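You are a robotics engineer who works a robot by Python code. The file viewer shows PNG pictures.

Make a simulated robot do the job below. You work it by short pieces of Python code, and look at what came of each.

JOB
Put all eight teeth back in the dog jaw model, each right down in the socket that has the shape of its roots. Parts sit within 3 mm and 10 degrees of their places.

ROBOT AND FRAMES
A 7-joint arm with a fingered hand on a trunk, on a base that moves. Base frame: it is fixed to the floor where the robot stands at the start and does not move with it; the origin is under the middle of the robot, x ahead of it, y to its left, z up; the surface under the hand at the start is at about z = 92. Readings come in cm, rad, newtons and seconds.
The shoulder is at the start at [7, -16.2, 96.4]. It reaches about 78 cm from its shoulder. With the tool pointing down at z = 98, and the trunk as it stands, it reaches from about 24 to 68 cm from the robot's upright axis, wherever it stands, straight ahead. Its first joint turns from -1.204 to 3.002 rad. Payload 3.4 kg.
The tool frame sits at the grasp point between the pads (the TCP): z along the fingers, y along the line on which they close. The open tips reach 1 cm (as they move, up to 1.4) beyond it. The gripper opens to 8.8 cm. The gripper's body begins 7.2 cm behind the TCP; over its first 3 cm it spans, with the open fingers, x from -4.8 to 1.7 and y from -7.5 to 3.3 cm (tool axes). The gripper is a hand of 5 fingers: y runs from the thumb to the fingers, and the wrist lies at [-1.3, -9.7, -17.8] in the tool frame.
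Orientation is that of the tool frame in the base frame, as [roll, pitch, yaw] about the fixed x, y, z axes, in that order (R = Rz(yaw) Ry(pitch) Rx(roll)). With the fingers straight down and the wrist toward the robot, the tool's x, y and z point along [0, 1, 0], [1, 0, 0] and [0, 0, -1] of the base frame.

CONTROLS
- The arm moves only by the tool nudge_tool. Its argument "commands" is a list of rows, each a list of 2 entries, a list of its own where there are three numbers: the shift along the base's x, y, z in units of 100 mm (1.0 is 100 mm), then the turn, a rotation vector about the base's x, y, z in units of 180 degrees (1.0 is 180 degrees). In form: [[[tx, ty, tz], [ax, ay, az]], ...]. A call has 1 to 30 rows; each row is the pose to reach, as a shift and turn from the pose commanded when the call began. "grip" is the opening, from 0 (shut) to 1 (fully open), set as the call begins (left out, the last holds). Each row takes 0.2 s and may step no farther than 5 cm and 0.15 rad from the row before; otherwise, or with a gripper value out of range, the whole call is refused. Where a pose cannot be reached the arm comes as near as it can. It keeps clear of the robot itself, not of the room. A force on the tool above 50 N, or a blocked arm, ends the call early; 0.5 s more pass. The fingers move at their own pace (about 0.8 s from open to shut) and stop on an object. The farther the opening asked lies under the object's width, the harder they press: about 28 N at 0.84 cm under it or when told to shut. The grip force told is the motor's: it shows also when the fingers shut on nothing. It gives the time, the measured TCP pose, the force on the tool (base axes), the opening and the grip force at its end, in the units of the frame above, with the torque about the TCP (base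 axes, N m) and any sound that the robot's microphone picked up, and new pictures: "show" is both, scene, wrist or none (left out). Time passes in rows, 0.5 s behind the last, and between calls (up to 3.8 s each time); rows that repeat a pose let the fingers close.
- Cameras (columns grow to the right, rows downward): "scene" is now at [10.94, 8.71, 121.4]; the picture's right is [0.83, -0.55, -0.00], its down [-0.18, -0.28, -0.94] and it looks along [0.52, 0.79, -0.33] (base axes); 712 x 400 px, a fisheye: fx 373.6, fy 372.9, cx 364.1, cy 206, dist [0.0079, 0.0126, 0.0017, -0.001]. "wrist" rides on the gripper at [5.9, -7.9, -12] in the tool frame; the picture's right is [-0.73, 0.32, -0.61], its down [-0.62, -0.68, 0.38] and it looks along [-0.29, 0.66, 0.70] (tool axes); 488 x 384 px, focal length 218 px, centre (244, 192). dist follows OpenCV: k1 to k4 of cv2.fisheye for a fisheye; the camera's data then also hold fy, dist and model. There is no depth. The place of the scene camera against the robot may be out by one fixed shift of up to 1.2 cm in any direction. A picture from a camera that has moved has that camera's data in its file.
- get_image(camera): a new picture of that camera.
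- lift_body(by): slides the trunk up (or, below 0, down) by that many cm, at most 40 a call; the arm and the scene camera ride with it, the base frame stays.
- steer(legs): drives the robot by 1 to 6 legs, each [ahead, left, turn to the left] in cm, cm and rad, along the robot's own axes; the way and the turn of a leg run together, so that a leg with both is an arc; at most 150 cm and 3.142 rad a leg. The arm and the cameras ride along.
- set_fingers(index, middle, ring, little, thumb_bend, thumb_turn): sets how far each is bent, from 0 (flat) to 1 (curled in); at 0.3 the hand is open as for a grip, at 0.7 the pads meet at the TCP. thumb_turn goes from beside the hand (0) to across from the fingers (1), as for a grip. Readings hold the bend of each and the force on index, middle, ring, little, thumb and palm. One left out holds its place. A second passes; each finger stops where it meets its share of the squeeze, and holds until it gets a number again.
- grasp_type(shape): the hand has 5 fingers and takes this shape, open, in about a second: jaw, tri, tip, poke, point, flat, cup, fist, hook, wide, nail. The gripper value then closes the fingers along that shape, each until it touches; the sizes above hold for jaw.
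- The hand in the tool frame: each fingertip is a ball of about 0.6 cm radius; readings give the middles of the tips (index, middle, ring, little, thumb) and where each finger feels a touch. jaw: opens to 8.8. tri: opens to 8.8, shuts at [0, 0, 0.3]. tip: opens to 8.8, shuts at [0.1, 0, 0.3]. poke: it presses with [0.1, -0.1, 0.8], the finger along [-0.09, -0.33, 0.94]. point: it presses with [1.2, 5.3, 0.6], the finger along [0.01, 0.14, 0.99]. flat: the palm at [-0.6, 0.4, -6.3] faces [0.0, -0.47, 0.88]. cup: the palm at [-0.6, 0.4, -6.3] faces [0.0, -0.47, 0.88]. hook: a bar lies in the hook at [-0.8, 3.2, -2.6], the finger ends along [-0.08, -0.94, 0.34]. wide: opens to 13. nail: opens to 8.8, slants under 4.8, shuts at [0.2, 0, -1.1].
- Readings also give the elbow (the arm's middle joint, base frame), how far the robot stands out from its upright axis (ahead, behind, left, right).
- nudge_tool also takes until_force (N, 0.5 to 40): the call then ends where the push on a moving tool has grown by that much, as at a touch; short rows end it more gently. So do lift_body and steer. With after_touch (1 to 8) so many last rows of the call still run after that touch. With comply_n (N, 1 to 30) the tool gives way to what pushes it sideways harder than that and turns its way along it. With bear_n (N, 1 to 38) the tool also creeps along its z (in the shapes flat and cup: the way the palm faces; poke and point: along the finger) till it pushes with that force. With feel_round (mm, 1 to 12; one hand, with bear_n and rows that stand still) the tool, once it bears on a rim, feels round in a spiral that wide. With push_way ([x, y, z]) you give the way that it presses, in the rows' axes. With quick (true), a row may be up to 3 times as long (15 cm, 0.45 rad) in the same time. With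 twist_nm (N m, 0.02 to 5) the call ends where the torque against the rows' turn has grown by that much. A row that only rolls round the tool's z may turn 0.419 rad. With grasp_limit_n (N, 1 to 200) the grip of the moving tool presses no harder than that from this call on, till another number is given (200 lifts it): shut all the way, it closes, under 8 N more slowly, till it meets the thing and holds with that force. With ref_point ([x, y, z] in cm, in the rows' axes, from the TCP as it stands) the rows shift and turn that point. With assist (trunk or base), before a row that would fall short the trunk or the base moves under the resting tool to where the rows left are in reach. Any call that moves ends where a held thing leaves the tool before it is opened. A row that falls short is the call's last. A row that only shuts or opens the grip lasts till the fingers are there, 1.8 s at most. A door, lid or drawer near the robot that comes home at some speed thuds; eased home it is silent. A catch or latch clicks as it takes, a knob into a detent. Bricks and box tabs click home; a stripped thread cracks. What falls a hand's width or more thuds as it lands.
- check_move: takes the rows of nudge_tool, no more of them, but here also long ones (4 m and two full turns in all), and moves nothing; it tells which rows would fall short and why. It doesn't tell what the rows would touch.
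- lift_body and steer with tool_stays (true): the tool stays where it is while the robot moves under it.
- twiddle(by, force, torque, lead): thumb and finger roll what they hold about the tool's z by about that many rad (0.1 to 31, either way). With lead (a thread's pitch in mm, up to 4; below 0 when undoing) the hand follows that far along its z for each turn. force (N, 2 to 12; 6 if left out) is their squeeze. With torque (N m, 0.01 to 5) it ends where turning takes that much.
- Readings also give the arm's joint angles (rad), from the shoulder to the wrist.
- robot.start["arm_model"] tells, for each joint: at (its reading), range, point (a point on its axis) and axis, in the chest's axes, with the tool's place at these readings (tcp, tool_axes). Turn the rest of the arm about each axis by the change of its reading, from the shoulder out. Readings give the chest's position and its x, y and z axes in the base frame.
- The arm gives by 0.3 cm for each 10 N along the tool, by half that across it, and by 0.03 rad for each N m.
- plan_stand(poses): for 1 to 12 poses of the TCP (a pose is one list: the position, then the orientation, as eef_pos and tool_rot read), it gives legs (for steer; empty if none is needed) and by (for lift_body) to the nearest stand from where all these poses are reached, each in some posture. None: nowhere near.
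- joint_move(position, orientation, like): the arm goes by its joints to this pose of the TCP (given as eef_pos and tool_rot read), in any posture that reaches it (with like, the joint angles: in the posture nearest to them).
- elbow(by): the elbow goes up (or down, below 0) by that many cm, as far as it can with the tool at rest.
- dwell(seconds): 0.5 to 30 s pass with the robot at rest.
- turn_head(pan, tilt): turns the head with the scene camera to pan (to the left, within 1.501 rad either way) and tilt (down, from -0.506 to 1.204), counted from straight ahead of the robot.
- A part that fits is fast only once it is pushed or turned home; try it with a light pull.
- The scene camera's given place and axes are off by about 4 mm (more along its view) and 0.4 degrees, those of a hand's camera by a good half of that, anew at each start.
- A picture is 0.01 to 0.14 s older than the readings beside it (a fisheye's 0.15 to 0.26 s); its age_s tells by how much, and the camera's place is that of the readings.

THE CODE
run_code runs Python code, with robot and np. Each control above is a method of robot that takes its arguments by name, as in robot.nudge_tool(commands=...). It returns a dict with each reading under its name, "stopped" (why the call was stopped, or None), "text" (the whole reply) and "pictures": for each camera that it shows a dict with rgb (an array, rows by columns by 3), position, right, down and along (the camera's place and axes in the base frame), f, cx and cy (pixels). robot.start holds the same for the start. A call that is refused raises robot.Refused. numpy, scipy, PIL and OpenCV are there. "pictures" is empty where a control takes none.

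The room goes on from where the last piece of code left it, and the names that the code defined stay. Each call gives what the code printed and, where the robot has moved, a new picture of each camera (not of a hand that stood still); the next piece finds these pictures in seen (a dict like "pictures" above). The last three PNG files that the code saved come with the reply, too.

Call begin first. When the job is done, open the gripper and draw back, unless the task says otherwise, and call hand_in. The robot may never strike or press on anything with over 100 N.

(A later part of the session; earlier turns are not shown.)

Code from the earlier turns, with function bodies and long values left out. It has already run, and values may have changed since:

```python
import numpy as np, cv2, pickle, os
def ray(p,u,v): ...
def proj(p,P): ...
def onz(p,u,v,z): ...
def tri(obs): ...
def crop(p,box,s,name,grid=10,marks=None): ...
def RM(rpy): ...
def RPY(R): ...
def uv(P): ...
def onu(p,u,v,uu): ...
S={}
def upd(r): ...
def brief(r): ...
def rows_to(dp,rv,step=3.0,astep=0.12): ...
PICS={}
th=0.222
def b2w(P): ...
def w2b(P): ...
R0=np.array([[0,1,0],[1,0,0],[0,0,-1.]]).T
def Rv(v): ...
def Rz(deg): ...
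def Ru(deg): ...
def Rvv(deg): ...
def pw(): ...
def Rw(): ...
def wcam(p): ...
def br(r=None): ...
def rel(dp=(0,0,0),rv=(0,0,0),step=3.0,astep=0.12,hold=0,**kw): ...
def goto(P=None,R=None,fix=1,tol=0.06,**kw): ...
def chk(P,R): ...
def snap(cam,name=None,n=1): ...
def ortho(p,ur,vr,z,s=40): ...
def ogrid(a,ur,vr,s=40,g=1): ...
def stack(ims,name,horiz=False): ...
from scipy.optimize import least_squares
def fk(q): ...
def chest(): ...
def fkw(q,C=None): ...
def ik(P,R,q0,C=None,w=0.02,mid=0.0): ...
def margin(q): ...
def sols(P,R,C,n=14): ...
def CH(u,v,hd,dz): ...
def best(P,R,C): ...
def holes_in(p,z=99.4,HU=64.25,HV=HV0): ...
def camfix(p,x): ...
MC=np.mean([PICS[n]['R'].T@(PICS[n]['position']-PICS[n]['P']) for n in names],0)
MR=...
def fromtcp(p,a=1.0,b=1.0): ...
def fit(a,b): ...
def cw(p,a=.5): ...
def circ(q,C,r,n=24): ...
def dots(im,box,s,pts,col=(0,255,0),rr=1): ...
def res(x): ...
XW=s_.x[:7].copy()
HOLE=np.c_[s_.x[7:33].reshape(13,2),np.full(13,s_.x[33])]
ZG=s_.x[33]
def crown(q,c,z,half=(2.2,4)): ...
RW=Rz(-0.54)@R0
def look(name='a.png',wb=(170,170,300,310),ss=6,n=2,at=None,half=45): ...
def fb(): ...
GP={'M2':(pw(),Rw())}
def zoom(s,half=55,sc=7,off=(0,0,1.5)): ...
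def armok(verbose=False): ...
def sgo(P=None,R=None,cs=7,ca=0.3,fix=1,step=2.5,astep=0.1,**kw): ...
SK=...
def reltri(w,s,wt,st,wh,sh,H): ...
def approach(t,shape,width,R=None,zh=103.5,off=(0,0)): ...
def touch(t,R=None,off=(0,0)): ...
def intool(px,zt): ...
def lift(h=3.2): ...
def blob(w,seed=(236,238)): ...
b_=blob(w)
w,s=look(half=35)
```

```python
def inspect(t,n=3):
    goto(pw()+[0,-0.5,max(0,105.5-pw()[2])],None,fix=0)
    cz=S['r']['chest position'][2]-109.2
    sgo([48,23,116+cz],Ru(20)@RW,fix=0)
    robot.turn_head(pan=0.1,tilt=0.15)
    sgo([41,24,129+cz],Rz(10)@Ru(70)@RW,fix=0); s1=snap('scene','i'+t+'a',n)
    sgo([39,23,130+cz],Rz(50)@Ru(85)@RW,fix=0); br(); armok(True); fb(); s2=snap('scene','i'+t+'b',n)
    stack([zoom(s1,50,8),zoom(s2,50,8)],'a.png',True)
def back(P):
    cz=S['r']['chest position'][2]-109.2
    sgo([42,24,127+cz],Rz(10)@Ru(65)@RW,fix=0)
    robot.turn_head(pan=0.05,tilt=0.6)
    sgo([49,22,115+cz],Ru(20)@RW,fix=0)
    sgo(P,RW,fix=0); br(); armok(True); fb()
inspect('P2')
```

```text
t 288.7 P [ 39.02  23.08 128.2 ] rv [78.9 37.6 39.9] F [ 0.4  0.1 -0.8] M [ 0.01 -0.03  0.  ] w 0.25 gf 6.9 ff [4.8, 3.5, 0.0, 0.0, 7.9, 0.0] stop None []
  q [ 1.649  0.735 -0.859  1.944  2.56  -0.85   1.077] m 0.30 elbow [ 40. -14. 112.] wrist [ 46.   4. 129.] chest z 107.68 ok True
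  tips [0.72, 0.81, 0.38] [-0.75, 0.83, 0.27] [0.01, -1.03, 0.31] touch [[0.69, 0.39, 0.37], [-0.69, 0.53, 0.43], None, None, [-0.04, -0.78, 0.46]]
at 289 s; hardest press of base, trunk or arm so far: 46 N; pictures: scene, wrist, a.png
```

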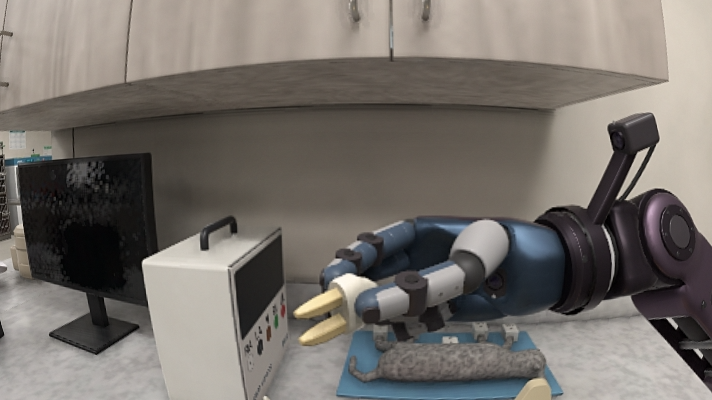

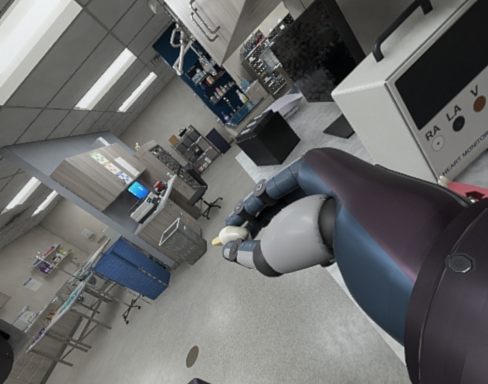

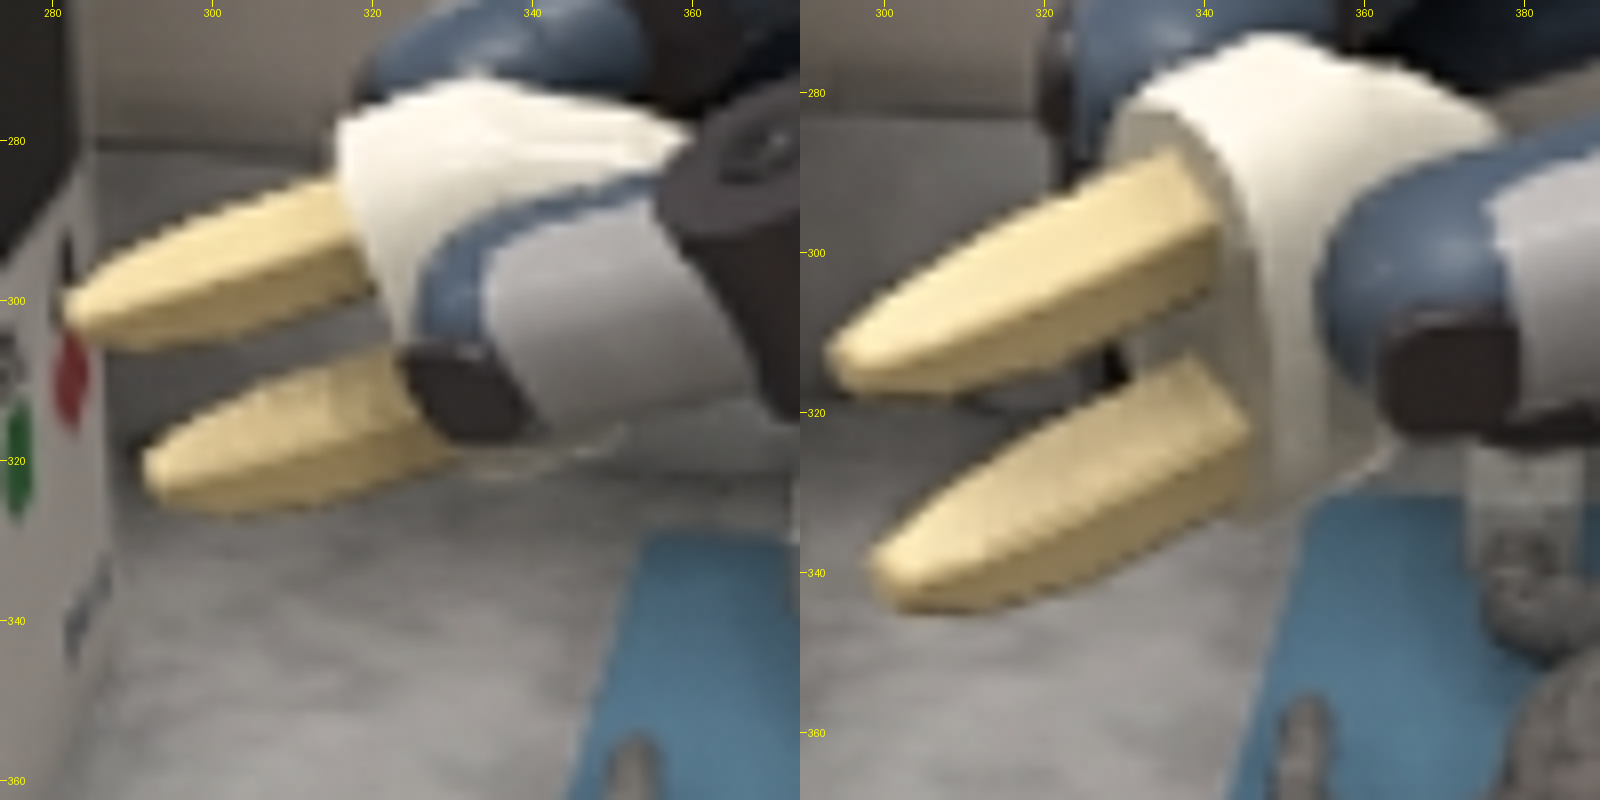

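```python
def toolcam(q,P,R):
    o=dict(q); o['position']=R.T@(q['position']-P)
    for k in ('right','down','along'): o[k]=R.T@q[k]
    return o
WT=camfix({'position':MC,'right':MR[:,0],'down':MR[:,1],'along':MR[:,2],'f':217.6,'cx':244.,'cy':192.},XW)
def sfix(p,x):
    q=camfix(p,np.r_[0,0,0,x[3:6]]); q['position']=p['position']+x[:3]; return q
ties=[[('iP2a',(282,301.3)),('iP2b',(294.2,313.8)),('W',(212.5,242))],[('iP2a',(292,321.7)),('iP2b',(299.7,340.5))],
      [('iM2a',(285,299.5)),('iM2b',(286,316.5)),('W',(212.5,240.5))],[('iM2a',(296.3,323.5)),('iM2b',(289,349.5))],
      [('iM3a',(296,306)),('iM3b',(288,309)),('iM3c',(237.5,284.5)),('W',(219.5,242.5))]]
OS={n:holes_in(PICS[n],ZG,64.0+0.0) for n in ('s1',)}
sp=PICS['s1']; print(proj(sp,HOLE[[0,8,12]]))
stack([crop(sp,(280,175,530,210),6,None,10,marks=proj(sp,HOLE))],'b.png')
```

```text
[[296.791 191.541]
 [439.599 198.123]
 [512.203 201.962]]
at 289 s; hardest press of base, trunk or arm so far: 46 N; pictures: b.png
```

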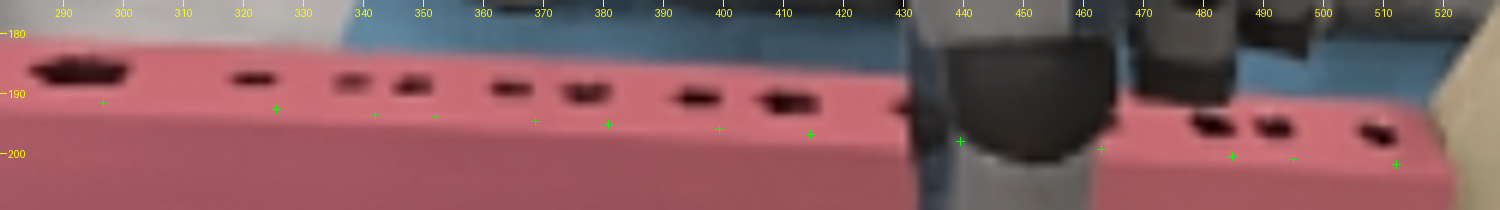

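```python
hs={0:(293.3,186.3),1:(321.8,187.6),3:(348.3,188.6),5:(377.2,190),7:(411,191.6),10:(481.6,195.3),12:(509,196.8)}
bc=[((156,237),(56.3,50.6,95.4)),((398.5,256.3),(55.97,20.92,95.4))]
def res(x):
    r=[]
    q=sfix(PICS['s1'],x)
    for j,px in hs.items(): r+=list((proj(q,HOLE[j])-px)/0.7)
    for px,P in bc: r+=list((proj(q,P)-px)/1.0)
    for k,tie in enumerate(ties):
        X=x[6+3*k:9+3*k]
        for n,px in tie:
            if n=='W': r+=list((proj(WT,X)-px)/1.0)
            else:
                p=PICS[n]; r+=list((proj(sfix(p,x),p['P']+p['R']@X)-px)/1.5)
    return np.r_[r,x[:3]/0.8,x[3:6]/0.007]
s_=least_squares(res,np.r_[np.zeros(6),np.tile([0,0,3.],5)]); XS=s_.x[:6].copy(); print(XS.round(4)); print(s_.x[6:].reshape(-1,3)); print(s_.fun.round(1))
def tooltri(obs):
    return tri([((WT if n=='W' else toolcam(sfix(PICS[n],XS),PICS[n]['P'],PICS[n]['R'])),*px) for n,px in obs])
print(tooltri(ties[0][:2]),tooltri(ties[1]))
print('ridge base',tooltri([('iP2a',(318,291)),('iP2b',(341.5,296))]))
```

```text
[-0.556 -0.156 -0.691  0.005  0.007 -0.001]
[[ 0.266  0.144  3.496]
 [-0.934  0.077  3.473]
 [ 0.614  0.217  3.227]
 [-0.758  0.26   3.184]
 [-0.127  0.06   2.762]]
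[ 0.5  0.1  0.8 -0.   0.5  0.1  0.3 -0.  -0.2 -0.1 -0.9  0.  -1.1 -0.1  1.7  0.4 -0.7  0.5  0.2  2.3 -0.5 -2.2  0.3  0.6  0.1  2.3 -0.3 -1.8 -0.4
 -4.9  0.8  5.  -0.9 -1.8 -0.1 -5.1  0.3  3.9  0.  -0.6 -1.4 -0.5  0.5 -0.5  1.4  1.7 -0.7 -0.2 -0.9  0.7  1.  -0.1]
(array([0.296, 0.135, 3.488]), [array([0.2, 3. ]), array([-0.5, -4. ])]) (array([-0.901,  0.093,  3.462]), [array([0.1, 2.8]), array([-0.5, -3.6])])
ridge base (array([ 0.383, -0.321,  1.472]), [array([0.2, 2. ]), array([-0.3, -2.5])])
at 289 s; hardest press of base, trunk or arm so far: 46 N; pictures: none, as the robot has not moved
```

```python
back([60,27,106])
goto([64.35,27.95,103.5],RW,step=1.2,until_force=4); br(); fb(); armok(True)
w,s=look(half=35)
```

```text
t 300.5 P [ 60.    26.86 105.96] rv [-0.1  0.2 -0.6] F [ 0.4 -0.3 -0.8] M [-0.   -0.02  0.  ] w 0.26 gf 7.3 ff [5.5, 3.1, 0.0, 0.0, 8.4, 0.1] stop None []
  q [ 2.283  0.176 -1.93   1.621  1.625 -1.227  1.428] m 0.19 elbow [ 40.   2. 127.] wrist [ 50.  26. 124.] chest z 107.57 ok True
  tips [0.77, 0.74, 0.41] [-0.76, 0.93, 0.38] [0.13, -1.08, 0.27] touch [[0.72, 0.36, 0.41], [-0.66, 0.52, 0.34], None, None, [0.06, -0.73, 0.44]]
t 303.9 P [ 64.13  27.93 103.37] rv [-0.1 -0.3 -0.7] F [-0.   1.2 -0.1] M [ 0.02 -0.   -0.01] w 0.26 gf 6.7 ff [5.4, 3.1, 0.1, 0.0, 8.3, 0.0] stop None []
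  tips [0.77, 0.74, 0.41] [-0.76, 0.93, 0.38] [0.13, -1.08, 0.27] touch [[0.78, 0.42, 0.43], [-0.66, 0.45, 0.4], None, None, [0.04, -0.72, 0.34]]
  q [ 2.19   0.105 -1.981  1.457  1.585 -1.162  1.36 ] m 0.25 elbow [ 42.   4. 125.] wrist [ 54.  27. 121.] chest z 107.6 ok True
at 304 s; hardest press of base, trunk or arm so far: 46 N; pictures: scene, wrist, a.png
```

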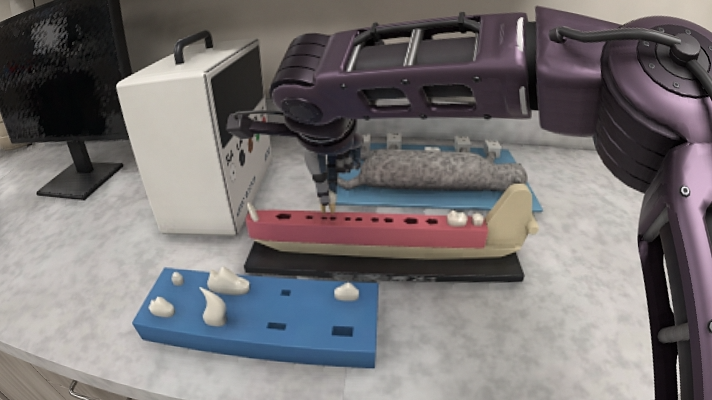

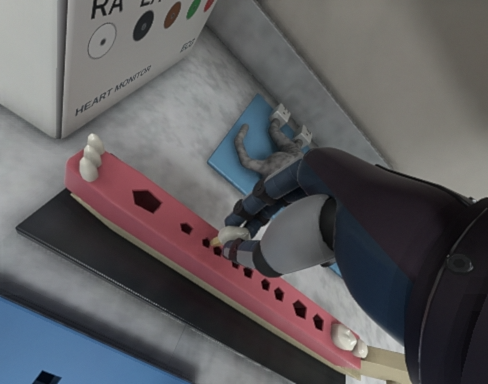

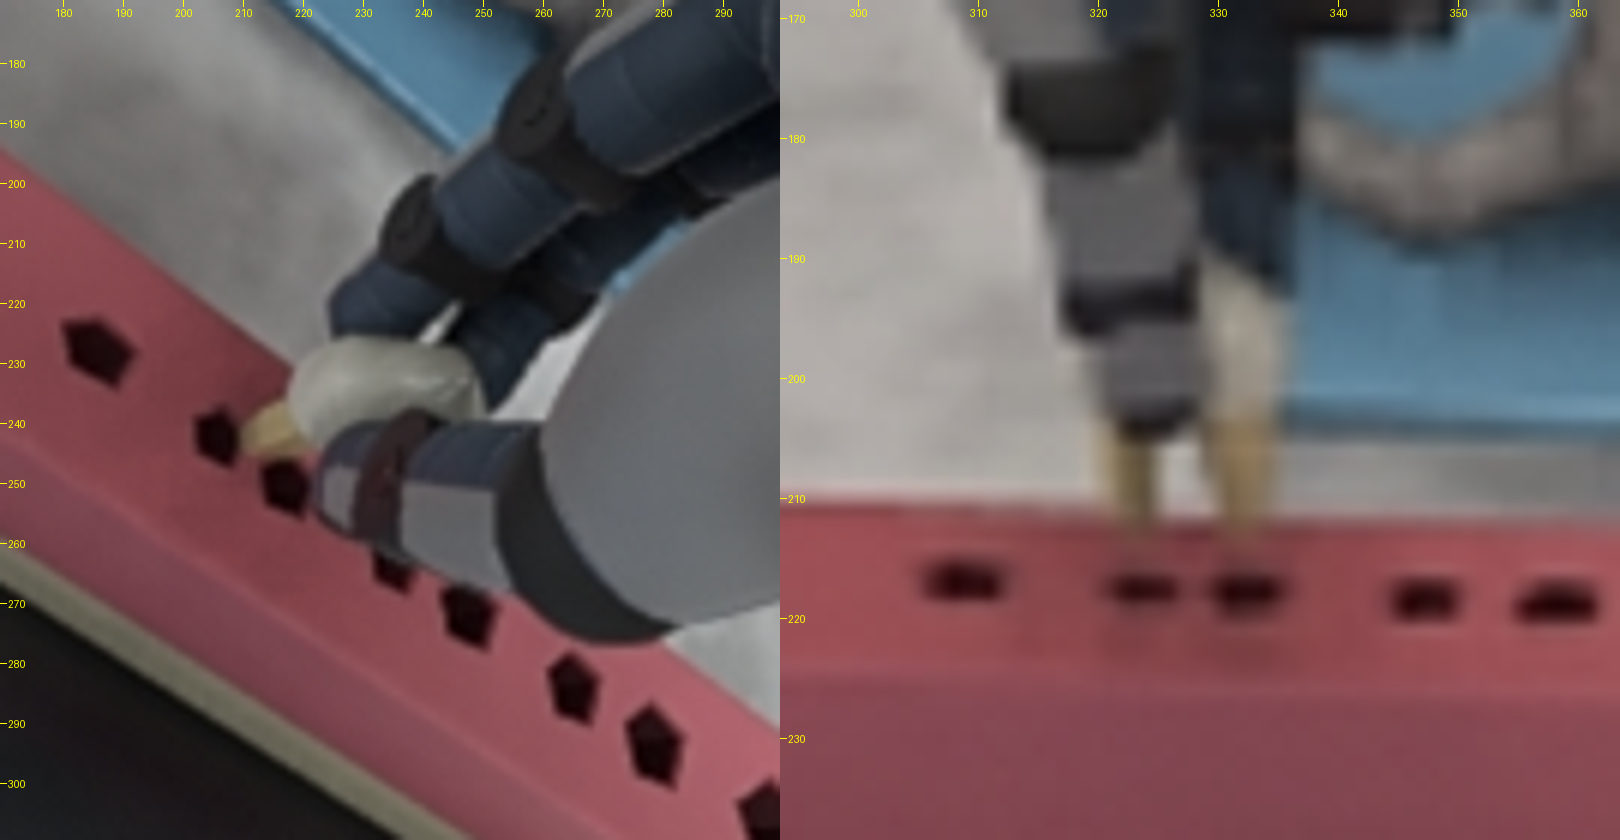

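```python
X=reltri(w,s,(211.3,242.3),(323.3,213),(205.5,242.3),(323.7,217.2),HOLE[2])
d=HOLE[2]-X; print('in tool',Rw().T@(X-pw()))
def insert(d,first,second,f=5):
    r=rel([d[0],d[1],-0.25],step=0.3); br()
    r=rel([0,0,-first],step=0.18,until_force=3.5); br()
    if not r['stopped']: r=rel([0,0,-second],step=0.1,until_force=f); br(); fb()
if np.abs(d[:2]).max()<0.4: insert(d,1.7,1.4)
w,s=look(half=35)
```

```text
hole px resid [ 1.7 -0.3] [3.6 5. ] tip-hole [-0.21 -0.07  0.92] [array([-0.6,  0.1]), array([ 0.3, -0.2])]
in tool [0.43  0.077 3.324]
t 305.0 P [ 64.47  28.11 103.07] rv [-0.1 -0.3 -0.7] F [-0.3  1.3 -0.5] M [ 0.01 -0.    0.  ] w 0.35 gf 7.1 ff [5.9, 2.7, 0.0, 0.0, 8.5, 0.0] stop None []
t 308.2 P [ 64.39  28.05 101.35] rv [-0.1 -0.3 -0.7] F [ 0.9 -0.7  1. ] M [ 0.03 -0.04 -0.02] w 0.33 gf 6.6 ff [5.4, 3.2, 0.0, 0.0, 7.6, 0.1] stop None []
t 311.2 P [ 64.32  27.94 100.33] rv [ 0.2 -0.3 -0.6] F [ 3.8 -1.5  4.3] M [ 0.03 -0.02 -0.05] w 0.41 gf 7.3 ff [7.3, 4.5, 0.1, 0.0, 8.1, 0.0] stop None []
  tips [0.94, 0.78, 0.41] [-0.76, 1.06, 0.36] [-0.05, -1.06, 0.26] touch [[0.7, 0.57, 0.42], [-0.62, 0.66, 0.37], None, None, [-0.02, -0.52, 0.28]]
at 311 s; hardest press of base, trunk or arm so far: 46 N; pictures: scene, wrist, a.png
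```

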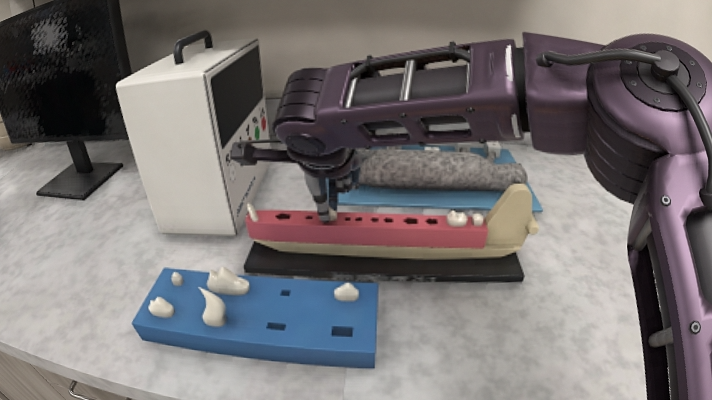

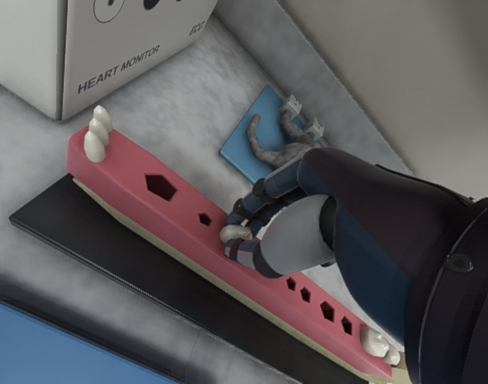

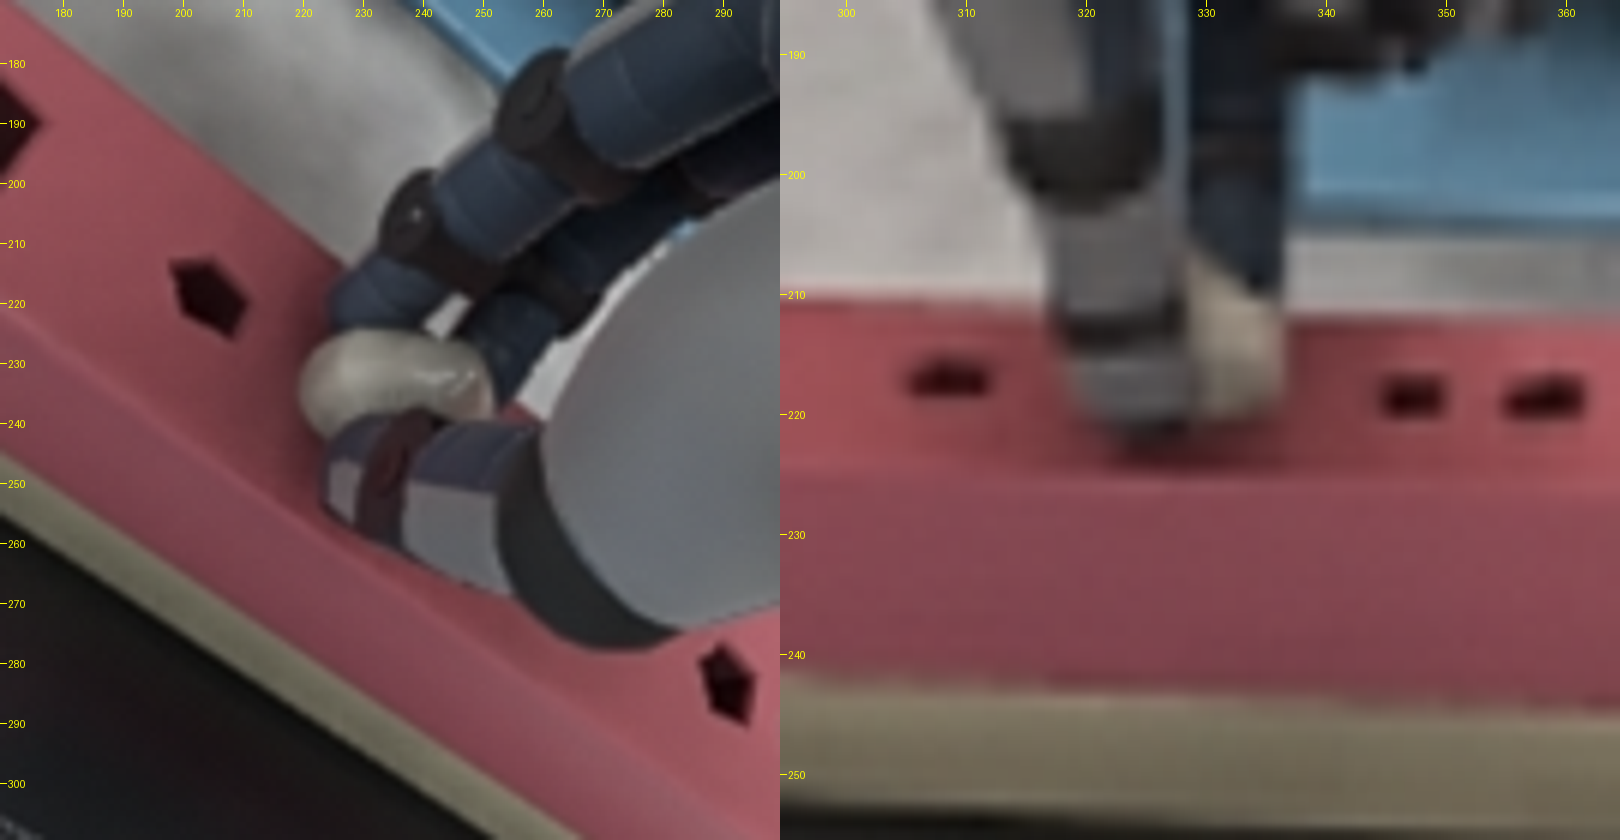

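```python
def release(t,width,h=4):
    F=b2w(S['r']['force'])
    r=rel([0.02*F[0],0.02*F[1],0.12],grip=width/8.75,hold=4); br()
    r=rel([0,0,h],step=0.8,until_force=4); br()
    return look(half=35,at=SK[t]+[0,0,1],wb=(140,180,280,310))
w,s=release('P2',2.7)
```

```text
t 312.7 P [ 64.43  28.   100.1 ] rv [-0.1 -0.1 -0.6] F [ 0.1 -0.2 -0.4] M [ 0.01 -0.01  0.03] w 2.87 gf 0.0 ff [0.0, 0.1, 0.0, 0.0, 0.1, 0.0] stop None []
t 314.8 P [ 64.34  28.06 104.15] rv [-0.1 -0.1 -0.6] F [-0.3  0.6 -0.1] M [ 0.01  0.01 -0.03] w 2.86 gf 0.0 ff [0.1, 0.1, 0.1, 0.0, 0.0, 0.0] stop None []
at 315 s; hardest press of base, trunk or arm so far: 46 N; pictures: scene, wrist, a.png
```

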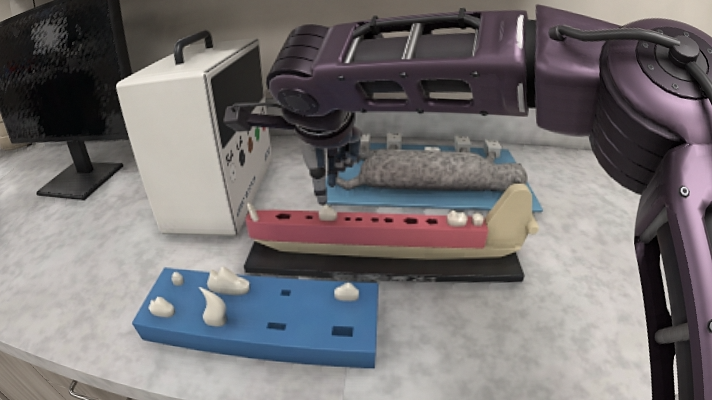

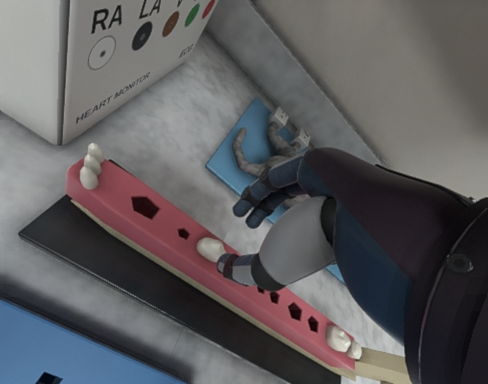

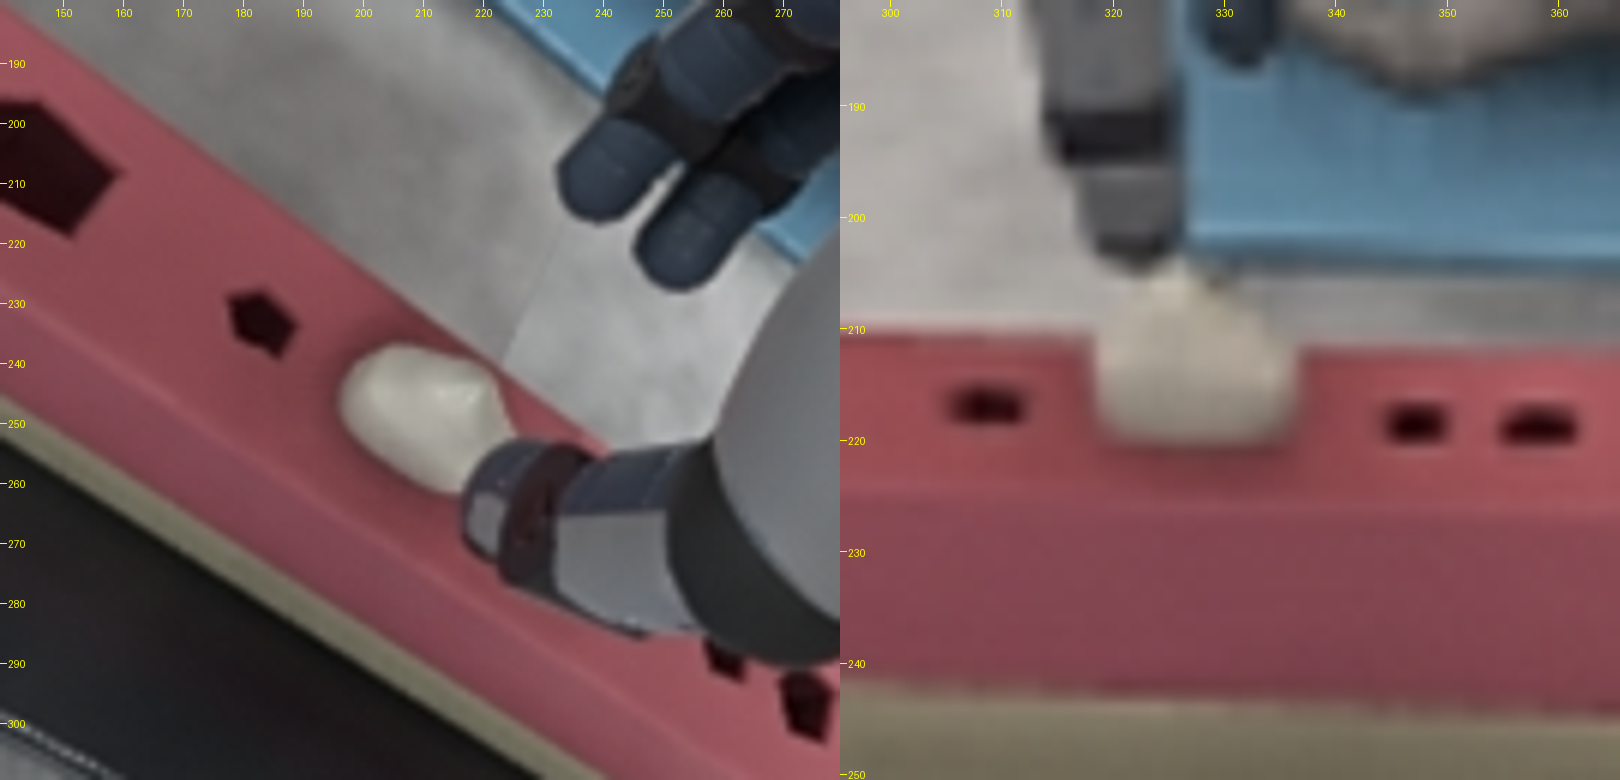

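```python
q=np.array(S['r']['joint angles'])
for hd,dz in ((55,26),(65,26),(75,26),(65,20)):
    C=CH(8.9,20.9,hd,dz); q=np.array([1.5,0.5,-1.4,1.9,1.7,-1.1,0.2]); print('---',hd,dz)
    for P,yaw in [([48,34,108],0),([48,34,108],45),([48,34,108],90),([48,34,108],135),([48,34,108],180),([53.6,24.5,96.5],180),([48.4,39.4,96.5],180),([48.5,47,96.5],180),([48.5,47,106],180)]:
        q,e=ik(np.array(P,float),Rz(yaw)@R0,q,C,w=0.02,mid=0.15); pts=fkw(q,C)[2]
        print(P,yaw,'e %.2f m %.2f'%(e,margin(q)),q.round(2),'elbow',pts[3].round(0),'wrist',pts[5].round(0))
```

```text
--- 55 26
[48, 34, 108] 0 e 3.39 m 0.00 [ 2.58  0.76 -2.57  2.51  1.45 -1.41  2.43] elbow [ 51.  18. 141.] wrist [ 39.  36. 127.]
[48, 34, 108] 45 e 4.03 m 0.00 [ 2.49  1.49 -2.29  2.51  1.25 -1.4   1.2 ] elbow [ 54.   3. 125.] wrist [ 46.  28. 127.]
[48, 34, 108] 90 e 0.00 m 0.04 [ 1.21  1.73 -1.08  2.47  1.61 -0.97  0.18] elbow [ 50.  -2. 124.] wrist [ 49.  24. 126.]
[48, 34, 108] 135 e 0.00 m 0.18 [ 1.26  1.56 -1.13  2.18  2.11 -1.23 -0.83] elbow [ 53.   2. 123.] wrist [ 56.  28. 126.]
[48, 34, 108] 180 e 0.01 m 0.00 [ 2.41  1.2  -2.48  1.97  2.44 -1.41 -1.69] elbow [ 55.  10. 130.] wrist [ 58.  35. 126.]
[53.6, 24.5, 96.5] 180 e 1.51 m 0.00 [ 2.19  1.47 -2.57  1.85  2.15 -1.41 -1.99] elbow [ 54.   4. 123.] wrist [ 63.  27. 113.]
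[48.4, 39.4, 96.5] 180 e 0.00 m 0.16 [ 1.71  1.09 -2.04  1.78  2.25 -1.25 -1.73] elbow [ 57.  16. 123.] wrist [ 58.  41. 114.]
[48.5, 47, 96.5] 180 e 0.00 m 0.15 [ 1.66  0.84 -2.    1.52  2.34 -1.26 -1.76] elbow [ 56.  24. 123.] wrist [ 58.  48. 114.]
[48.5, 47, 106] 180 e 0.00 m 0.05 [ 1.96  0.84 -2.12  1.56  2.5  -1.37 -1.71] elbow [ 56.  23. 129.] wrist [ 58.  48. 124.]
--- 65 26
[48, 34, 108] 0 e 4.95 m 0.00 [-0.18  2.39  0.03  2.51  1.46 -1.21  2.29] elbow [ 48.  18. 144.] wrist [ 42.  37. 127.]
[48, 34, 108] 45 e 5.32 m 0.00 [ 0.17  2.52 -0.6   2.51  1.15 -0.38  1.47] elbow [ 43.  11. 146.] wrist [ 48.  28. 128.]
[48, 34, 108] 90 e 0.01 m 0.00 [ 0.3   2.47 -0.84  2.51 -0.3   0.15  2.1 ] elbow [ 43.   7. 145.] wrist [ 49.  24. 126.]
[48, 34, 108] 135 e 0.00 m 0.28 [ 0.5   2.09 -0.74  2.23 -0.61  0.87  1.84] elbow [ 50.   4. 135.] wrist [ 56.  28. 126.]
[48, 34, 108] 180 e 0.00 m 0.22 [-0.11  2.21 -0.3   2.04 -0.41  1.19  1.06] elbow [ 51.  14. 140.] wrist [ 58.  35. 126.]
[53.6, 24.5, 96.5] 180 e 0.00 m 0.37 [-0.21  2.09 -0.71  1.89 -0.48  1.04  0.61] elbow [ 54.  13. 135.] wrist [ 63.  26. 114.]
[48.4, 39.4, 96.5] 180 e 0.00 m 0.39 [-0.77  2.13  0.11  1.88 -0.5   0.96  1.04] elbow [ 56.  22. 132.] wrist [ 58.  41. 114.]
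[48.5, 47, 96.5] 180 e 0.00 m 0.15 [-1.01  2.31  0.34  1.65 -0.34  1.01  1.02] elbow [ 55.  29. 131.] wrist [ 58.  48. 114.]
[48.5, 47, 106] 180 e 0.00 m 0.21 [-0.74  2.28  0.34  1.69 -0.35  1.2   1.17] elbow [ 54.  25. 136.] wrist [ 58.  48. 124.]
--- 75 26
[48, 34, 108] 0 e 6.50 m 0.00 [ 0.15  2.41 -0.41  2.51  1.46 -1.13  2.15] elbow [ 47.  17. 145.] wrist [ 44.  37. 128.]
[48, 34, 108] 45 e 5.83 m 0.00 [ 0.91  2.36 -1.06  2.51  1.42 -0.8   0.97] elbow [ 45.   3. 136.] wrist [ 49.  27. 128.]
[48, 34, 108] 90 e 0.13 m 0.00 [ 1.47  2.34 -1.36  2.51  1.78 -0.95 -0.1 ] elbow [ 45.  -1. 125.] wrist [ 49.  24. 126.]
[48, 34, 108] 135 e 0.00 m 0.27 [ 1.17  2.18 -1.25  2.25  2.33 -1.09 -1.15] elbow [ 49.   3. 129.] wrist [ 56.  28. 126.]
[48, 34, 108] 180 e 0.00 m 0.13 [ 0.41  2.15 -0.77  2.09  2.6  -1.28 -1.99] elbow [ 51.  12. 137.] wrist [ 58.  35. 126.]
[53.6, 24.5, 96.5] 180 e 0.00 m 0.22 [ 0.61  2.05 -1.39  1.9   2.41 -1.19 -2.38] elbow [ 52.  10. 132.] wrist [ 63.  26. 114.]
[48.4, 39.4, 96.5] 180 e 0.00 m 0.30 [-0.02  1.79 -0.48  1.94  2.34 -1.12 -1.89] elbow [ 56.  18. 128.] wrist [ 58.  41. 114.]
[48.5, 47, 96.5] 180 e 0.00 m 0.10 [ 1.55  1.41 -1.83  1.74  2.19 -1.31 -1.68] elbow [ 57.  23. 121.] wrist [ 58.  48. 114.]
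[48.5, 47, 106] 180 e 0.31 m 0.00 [ 2.46  1.36 -2.57  1.78  2.36 -1.41 -1.61] elbow [ 57.  22. 127.] wrist [ 58.  48. 124.]
--- 65 20
[48, 34, 108] 0 e 3.19 m 0.00 [ 0.1   2.44  0.04  2.51  1.69 -1.28  2.1 ] elbow [ 45.  12. 140.] wrist [ 41.  35. 128.]
[48, 34, 108] 45 e 3.52 m 0.00 [ 0.66  2.22 -0.43  2.51  1.62 -1.    1.07] elbow [ 46.   2. 132.] wrist [ 46.  28. 128.]
[48, 34, 108] 90 e 0.00 m 0.06 [ 1.11  2.1  -0.84  2.45  1.96 -0.95 -0.  ] elbow [ 47.  -2. 124.] wrist [ 49.  24. 126.]
[48, 34, 108] 135 e 0.00 m 0.26 [ 0.77  2.   -0.66  2.18  2.46 -1.16 -1.04] elbow [ 50.   2. 126.] wrist [ 56.  28. 126.]
[48, 34, 108] 180 e 0.00 m 0.01 [ 0.05  2.18 -0.22  2.    2.74 -1.4  -1.94] elbow [ 50.  11. 134.] wrist [ 58.  35. 126.]
[53.6, 24.5, 96.5] 180 e 0.00 m 0.14 [ 0.18  2.09 -0.8   1.93  2.54 -1.28 -2.33] elbow [ 51.   8. 130.] wrist [ 63.  26. 114.]
[48.4, 39.4, 96.5] 180 e 0.00 m 0.23 [-0.57  1.99  0.21  1.92  2.51 -1.18 -1.86] elbow [ 56.  17. 126.] wrist [ 58.  41. 114.]
[48.5, 47, 96.5] 180 e 0.00 m 0.23 [-0.92  2.17  0.53  1.69  2.61 -1.19 -1.87] elbow [ 56.  25. 126.] wrist [ 58.  48. 114.]
[48.5, 47, 106] 180 e 0.00 m 0.03 [-0.68  2.21  0.51  1.65  2.71 -1.38 -1.79] elbow [ 54.  23. 130.] wrist [ 58.  48. 124.]
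at 315 s; hardest press of base, trunk or arm so far: 46 N; pictures: none, as the robot has not moved
```

```python
for hd,dz in ((35,34),(45,30),(45,38),(55,36)):
    C=CH(8.9,20.9,hd,dz); q=np.array([1.3,0.6,-1.5,1.9,1.3,-1.0,0.6]); print('---',hd,dz)
    for P,yaw in [([54,36,105],0),([54,36,105],45),([52,36,105],90),([50,36,105],135),([48.4,39.4,104],180),([53.6,24.5,96.5],180),([48.4,39.4,96.5],180),([48.5,47,96.5],180),([48.5,47,103],180)]:
        q,e=ik(np.array(P,float),Rz(yaw)@R0,q,C,w=0.03,mid=0.15); pts=fkw(q,C)[2]
        print(P,yaw,'e %.2f m %.2f'%(e,margin(q)),q.round(2),'elbow',pts[3].round(0),'wrist',pts[5].round(0))
```

```text
--- 35 34
[54, 36, 105] 0 e 0.00 m 0.13 [ 2.    0.47 -2.41  2.18  1.01 -1.28  2.44] elbow [ 53.  17. 140.] wrist [ 44.  35. 123.]
[54, 36, 105] 45 e 0.00 m 0.27 [ 1.63  0.96 -1.94  2.24  0.73 -1.09  1.38] elbow [ 54.   4. 130.] wrist [ 48.  28. 123.]
[52, 36, 105] 90 e 0.00 m 0.42 [ 1.34  1.07 -1.57  2.09  1.32 -0.81  0.1 ] elbow [ 52.   0. 126.] wrist [ 53.  26. 123.]
[50, 36, 105] 135 e 0.00 m 0.39 [ 1.42  0.93 -1.63  1.84  1.99 -1.02 -1.02] elbow [ 54.   4. 127.] wrist [ 58.  30. 123.]
[48.4, 39.4, 104] 180 e 0.00 m 0.14 [ 1.66  0.54 -2.02  1.5   2.37 -1.28 -1.84] elbow [ 54.  17. 132.] wrist [ 58.  41. 122.]
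[53.6, 24.5, 96.5] 180 e 0.00 m 0.13 [ 1.56  0.89 -2.13  1.55  2.22 -1.28 -2.15] elbow [ 54.   6. 128.] wrist [ 63.  26. 114.]
[48.4, 39.4, 96.5] 180 e 0.00 m 0.19 [ 1.47  0.5  -1.99  1.38  2.26 -1.23 -1.91] elbow [ 54.  18. 126.] wrist [ 58.  41. 114.]
[48.5, 47, 96.5] 180 e 0.00 m 0.09 [ 1.44  0.23 -1.99  1.01  2.36 -1.32 -1.98] elbow [ 51.  25. 125.] wrist [ 58.  48. 114.]
[48.5, 47, 103] 180 e 0.00 m 0.07 [ 1.6   0.27 -2.02  1.14  2.45 -1.35 -1.91] elbow [ 52.  24. 130.] wrist [ 58.  48. 121.]
--- 45 30
[54, 36, 105] 0 e 0.00 m 0.04 [ 2.21  0.7  -2.52  2.33  1.07 -1.33  2.41] elbow [ 53.  16. 139.] wrist [ 44.  35. 123.]
[54, 36, 105] 45 e 0.00 m 0.14 [ 1.77  1.24 -1.95  2.38  0.84 -1.16  1.32] elbow [ 54.   3. 128.] wrist [ 48.  28. 123.]
[52, 36, 105] 90 e 0.00 m 0.29 [ 1.43  1.35 -1.55  2.22  1.41 -0.85  0.11] elbow [ 53.   0. 125.] wrist [ 53.  26. 123.]
[50, 36, 105] 135 e 0.00 m 0.35 [ 1.51  1.22 -1.62  1.98  2.03 -1.06 -0.96] elbow [ 54.   4. 125.] wrist [ 58.  30. 123.]
[48.4, 39.4, 104] 180 e 0.00 m 0.12 [ 1.79  0.82 -2.06  1.69  2.37 -1.29 -1.76] elbow [ 56.  16. 130.] wrist [ 58.  41. 122.]
[53.6, 24.5, 96.5] 180 e 0.00 m 0.08 [ 1.71  1.2  -2.18  1.73  2.18 -1.34 -2.07] elbow [ 54.   4. 126.] wrist [ 63.  26. 114.]
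[48.4, 39.4, 96.5] 180 e 0.00 m 0.20 [ 1.57  0.79 -2.    1.61  2.25 -1.21 -1.81] elbow [ 56.  17. 125.] wrist [ 58.  41. 114.]
[48.5, 47, 96.5] 180 e 0.00 m 0.15 [ 1.54  0.54 -1.97  1.31  2.34 -1.27 -1.85] elbow [ 55.  24. 124.] wrist [ 58.  48. 114.]
[48.5, 47, 103] 180 e 0.00 m 0.10 [ 1.72  0.57 -2.02  1.39  2.44 -1.32 -1.8 ] elbow [ 55.  24. 129.] wrist [ 58.  48. 121.]
--- 45 38
[54, 36, 105] 0 e 0.00 m 0.05 [ 1.9   0.7  -2.49  2.24  0.84 -1.37  2.52] elbow [ 55.  18. 140.] wrist [ 44.  35. 123.]
[54, 36, 105] 45 e 0.00 m 0.22 [ 1.38  1.21 -1.83  2.29  0.56 -1.09  1.4 ] elbow [ 54.   4. 131.] wrist [ 48.  28. 123.]
[52, 36, 105] 90 e 0.00 m 0.37 [ 1.1   1.3  -1.48  2.14  1.19 -0.7   0.13] elbow [ 53.   1. 130.] wrist [ 53.  26. 123.]
[50, 36, 105] 135 e 0.00 m 0.45 [ 1.17  1.17 -1.48  1.91  1.9  -0.97 -1.05] elbow [ 54.   5. 129.] wrist [ 58.  30. 123.]
[48.4, 39.4, 104] 180 e 0.00 m 0.19 [ 1.54  0.79 -1.97  1.6   2.23 -1.22 -1.81] elbow [ 56.  17. 132.] wrist [ 58.  41. 122.]
[53.6, 24.5, 96.5] 180 e 0.00 m 0.18 [ 1.35  1.12 -2.    1.57  2.12 -1.24 -2.16] elbow [ 55.   6. 130.] wrist [ 63.  26. 114.]
[48.4, 39.4, 96.5] 180 e 0.00 m 0.25 [ 1.33  0.73 -1.91  1.45  2.15 -1.17 -1.9 ] elbow [ 55.  18. 127.] wrist [ 58.  41. 114.]
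[48.5, 47, 96.5] 180 e 0.00 m 0.18 [ 1.34  0.48 -1.91  1.13  2.25 -1.24 -1.96] elbow [ 53.  26. 127.] wrist [ 58.  48. 114.]
[48.5, 47, 103] 180 e 0.00 m 0.15 [ 1.5   0.54 -1.96  1.28  2.32 -1.26 -1.87] elbow [ 54.  25. 131.] wrist [ 58.  48. 121.]
--- 55 36
[54, 36, 105] 0 e 1.08 m 0.00 [ 2.03  1.   -2.57  2.34  0.83 -1.41  2.43] elbow [ 57.  17. 138.] wrist [ 45.  35. 123.]
[54, 36, 105] 45 e 0.00 m 0.11 [ 1.28  1.49 -1.7   2.4   0.58 -1.1   1.37] elbow [ 54.   4. 130.] wrist [ 48.  28. 123.]
[52, 36, 105] 90 e 0.00 m 0.27 [ 1.01  1.58 -1.4   2.24  1.23 -0.62  0.15] elbow [ 53.   1. 131.] wrist [ 53.  26. 123.]
[50, 36, 105] 135 e 0.00 m 0.47 [ 0.99  1.45 -1.29  2.02  1.95 -0.94 -1.06] elbow [ 54.   5. 129.] wrist [ 58.  30. 123.]
[48.4, 39.4, 104] 180 e 0.00 m 0.18 [ 1.58  1.08 -1.96  1.76  2.19 -1.23 -1.74] elbow [ 57.  16. 131.] wrist [ 58.  41. 122.]
[53.6, 24.5, 96.5] 180 e 0.00 m 0.15 [ 1.26  1.41 -1.86  1.69  2.08 -1.26 -2.14] elbow [ 55.   6. 129.] wrist [ 63.  26. 114.]
[48.4, 39.4, 96.5] 180 e 0.00 m 0.26 [ 1.33  1.02 -1.86  1.62  2.12 -1.15 -1.84] elbow [ 57.  18. 127.] wrist [ 58.  41. 114.]
[48.5, 47, 96.5] 180 e 0.00 m 0.22 [ 1.36  0.78 -1.87  1.36  2.21 -1.19 -1.86] elbow [ 56.  25. 126.] wrist [ 58.  48. 114.]
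[48.5, 47, 103] 180 e 0.00 m 0.18 [ 1.55  0.83 -1.95  1.48  2.29 -1.23 -1.79] elbow [ 56.  24. 131.] wrist [ 58.  48. 121.]
at 315 s; hardest press of base, trunk or arm so far: 46 N; pictures: none, as the robot has not moved
```

```python
print('canine tip',tri([(cw(PICS['b6']),52,126.5),(cw(PICS['b2']),59,303),(cw(PICS['b5']),155,201)]))
sgo([58,28,108],RW,fix=0)
sgo([53,31,108],Rz(80)@RW,fix=0); armok(True)
def trunk_to(z,stays=True):
    while abs(z-S['r']['chest position'][2])>1:
        d=float(np.clip(z-S['r']['chest position'][2],-9,9))
        r=upd(robot.lift_body(by=d,tool_stays=stays))
        if r['stopped'] or not armok(): br(); raise RuntimeError('trunk halted')
def head_to(deg):
    while abs(np.degrees(S['r']['robot x, y, heading'][2]-th)-deg)>1.5:
        d=float(np.clip(th+np.radians(deg)-S['r']['robot x, y, heading'][2],-0.25,0.25))
        r=upd(robot.steer(legs=[[0,0,d]],tool_stays=True))
        if r['stopped'] or not armok(): br(); raise RuntimeError('steer halted')
    print('base',b2w(S['r']['robot x, y, heading'][:2]+[0])[:2],np.degrees(S['r']['robot x, y, heading'][2]-th))
trunk_to(132); br(); armok(True)
head_to(40); br(); armok(True)
r=robot.turn_head(pan=-0.55,tilt=0.85)
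```

```text
canine tip (array([ 48.478,  40.039, 100.927]), [array([ 0.8, -0.2]), array([2. , 1.7]), array([-1.8, -1.1])])
  q [ 1.997  0.33  -1.518  1.587  2.04  -1.105 -0.094] m 0.31 elbow [ 43.  -3. 120.] wrist [ 53.  21. 126.] chest z 107.51 ok True
t 327.5 P [ 53.04  31.1  107.88] rv [ 0.2  0.1 79.3] F [ 0.5 -1.5 -0.5] M [-0.03  0.01  0.01] w 2.86 gf 0.1 ff [0.0, 0.0, 0.0, 0.0, 0.0, 0.0] stop None []
  q [ 1.621  0.339 -1.864  1.765  1.536 -0.646  0.051] m 0.70 elbow [ 46.  -3. 133.] wrist [ 53.  21. 126.] chest z 132.33 ok True
base [ 8.519 20.754] 39.8778625411053
t 335.0 P [ 53.07  30.83 107.92] rv [ 0.7 -0.3 79.1] F [0.2 0.9 0.8] M [-0.02  0.    0.03] w 2.86 gf 0.1 ff [0.0, 0.0, 0.0, 0.0, 0.1, 0.0] stop None []
  q [ 1.681  1.377 -1.958  2.264  1.211 -0.709  0.325] m 0.25 elbow [ 51.  -5. 132.] wrist [ 52.  21. 126.] chest z 132.16 ok True
at 336 s; hardest press of base, trunk or arm so far: 46 N; pictures: scene, wrist
```

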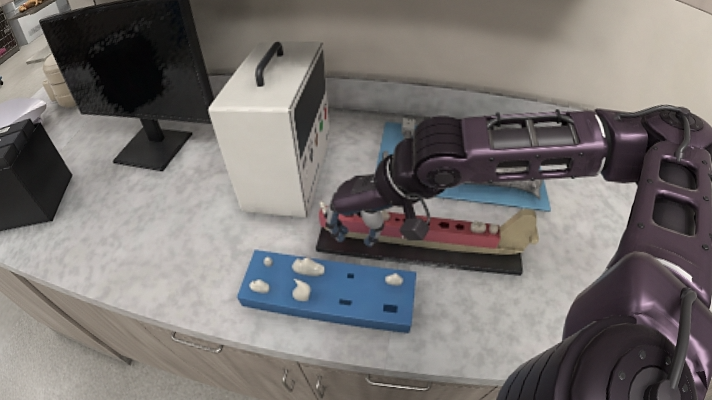

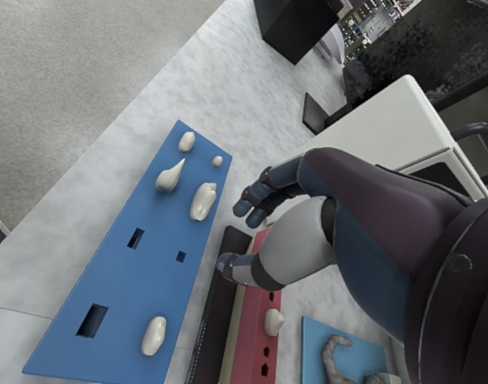

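```python
RF=Rz(180)@RW
sgo([50,35,106],Rz(130)@RW,fix=0,ca=0.22); armok(True)
print(chk([48.4,39.4,104],Rz(175)@RW).split('\n')[0])
sgo([48.4,39.4,104],RF,ca=0.18); br(); armok(True)
w,s=look(half=50,wb=(120,150,300,330),ss=4.5); PICS['fC']=w
q=cw(w)
stack([ogrid(ortho(q,(44,58),(20,52),95.4,36),(44,58),(20,52),36)],'b.png')
```

```text
q [ 1.58   1.098 -1.887  1.955  1.995 -0.838 -0.962] m 0.56 elbow [ 54.   3. 132.] wrist [ 57.  28. 124.] chest z 132.23 ok True
every row is in reach
t 346.2 P [ 48.33  39.31 103.95] rv [  0.5   0.3 179.7] F [0.  0.  0.3] M [ 0.01 -0.01  0.04] w 2.86 gf 0.0 ff [0.0, 0.0, 0.1, 0.0, 0.0, 0.0] stop None []
  q [ 1.562  0.681 -1.925  1.567  2.248 -1.279 -1.777] m 0.13 elbow [ 56.  16. 131.] wrist [ 58.  41. 122.] chest z 132.16 ok True
at 346 s; hardest press of base, trunk or arm so far: 46 N; pictures: scene, wrist, a.png, b.png
```

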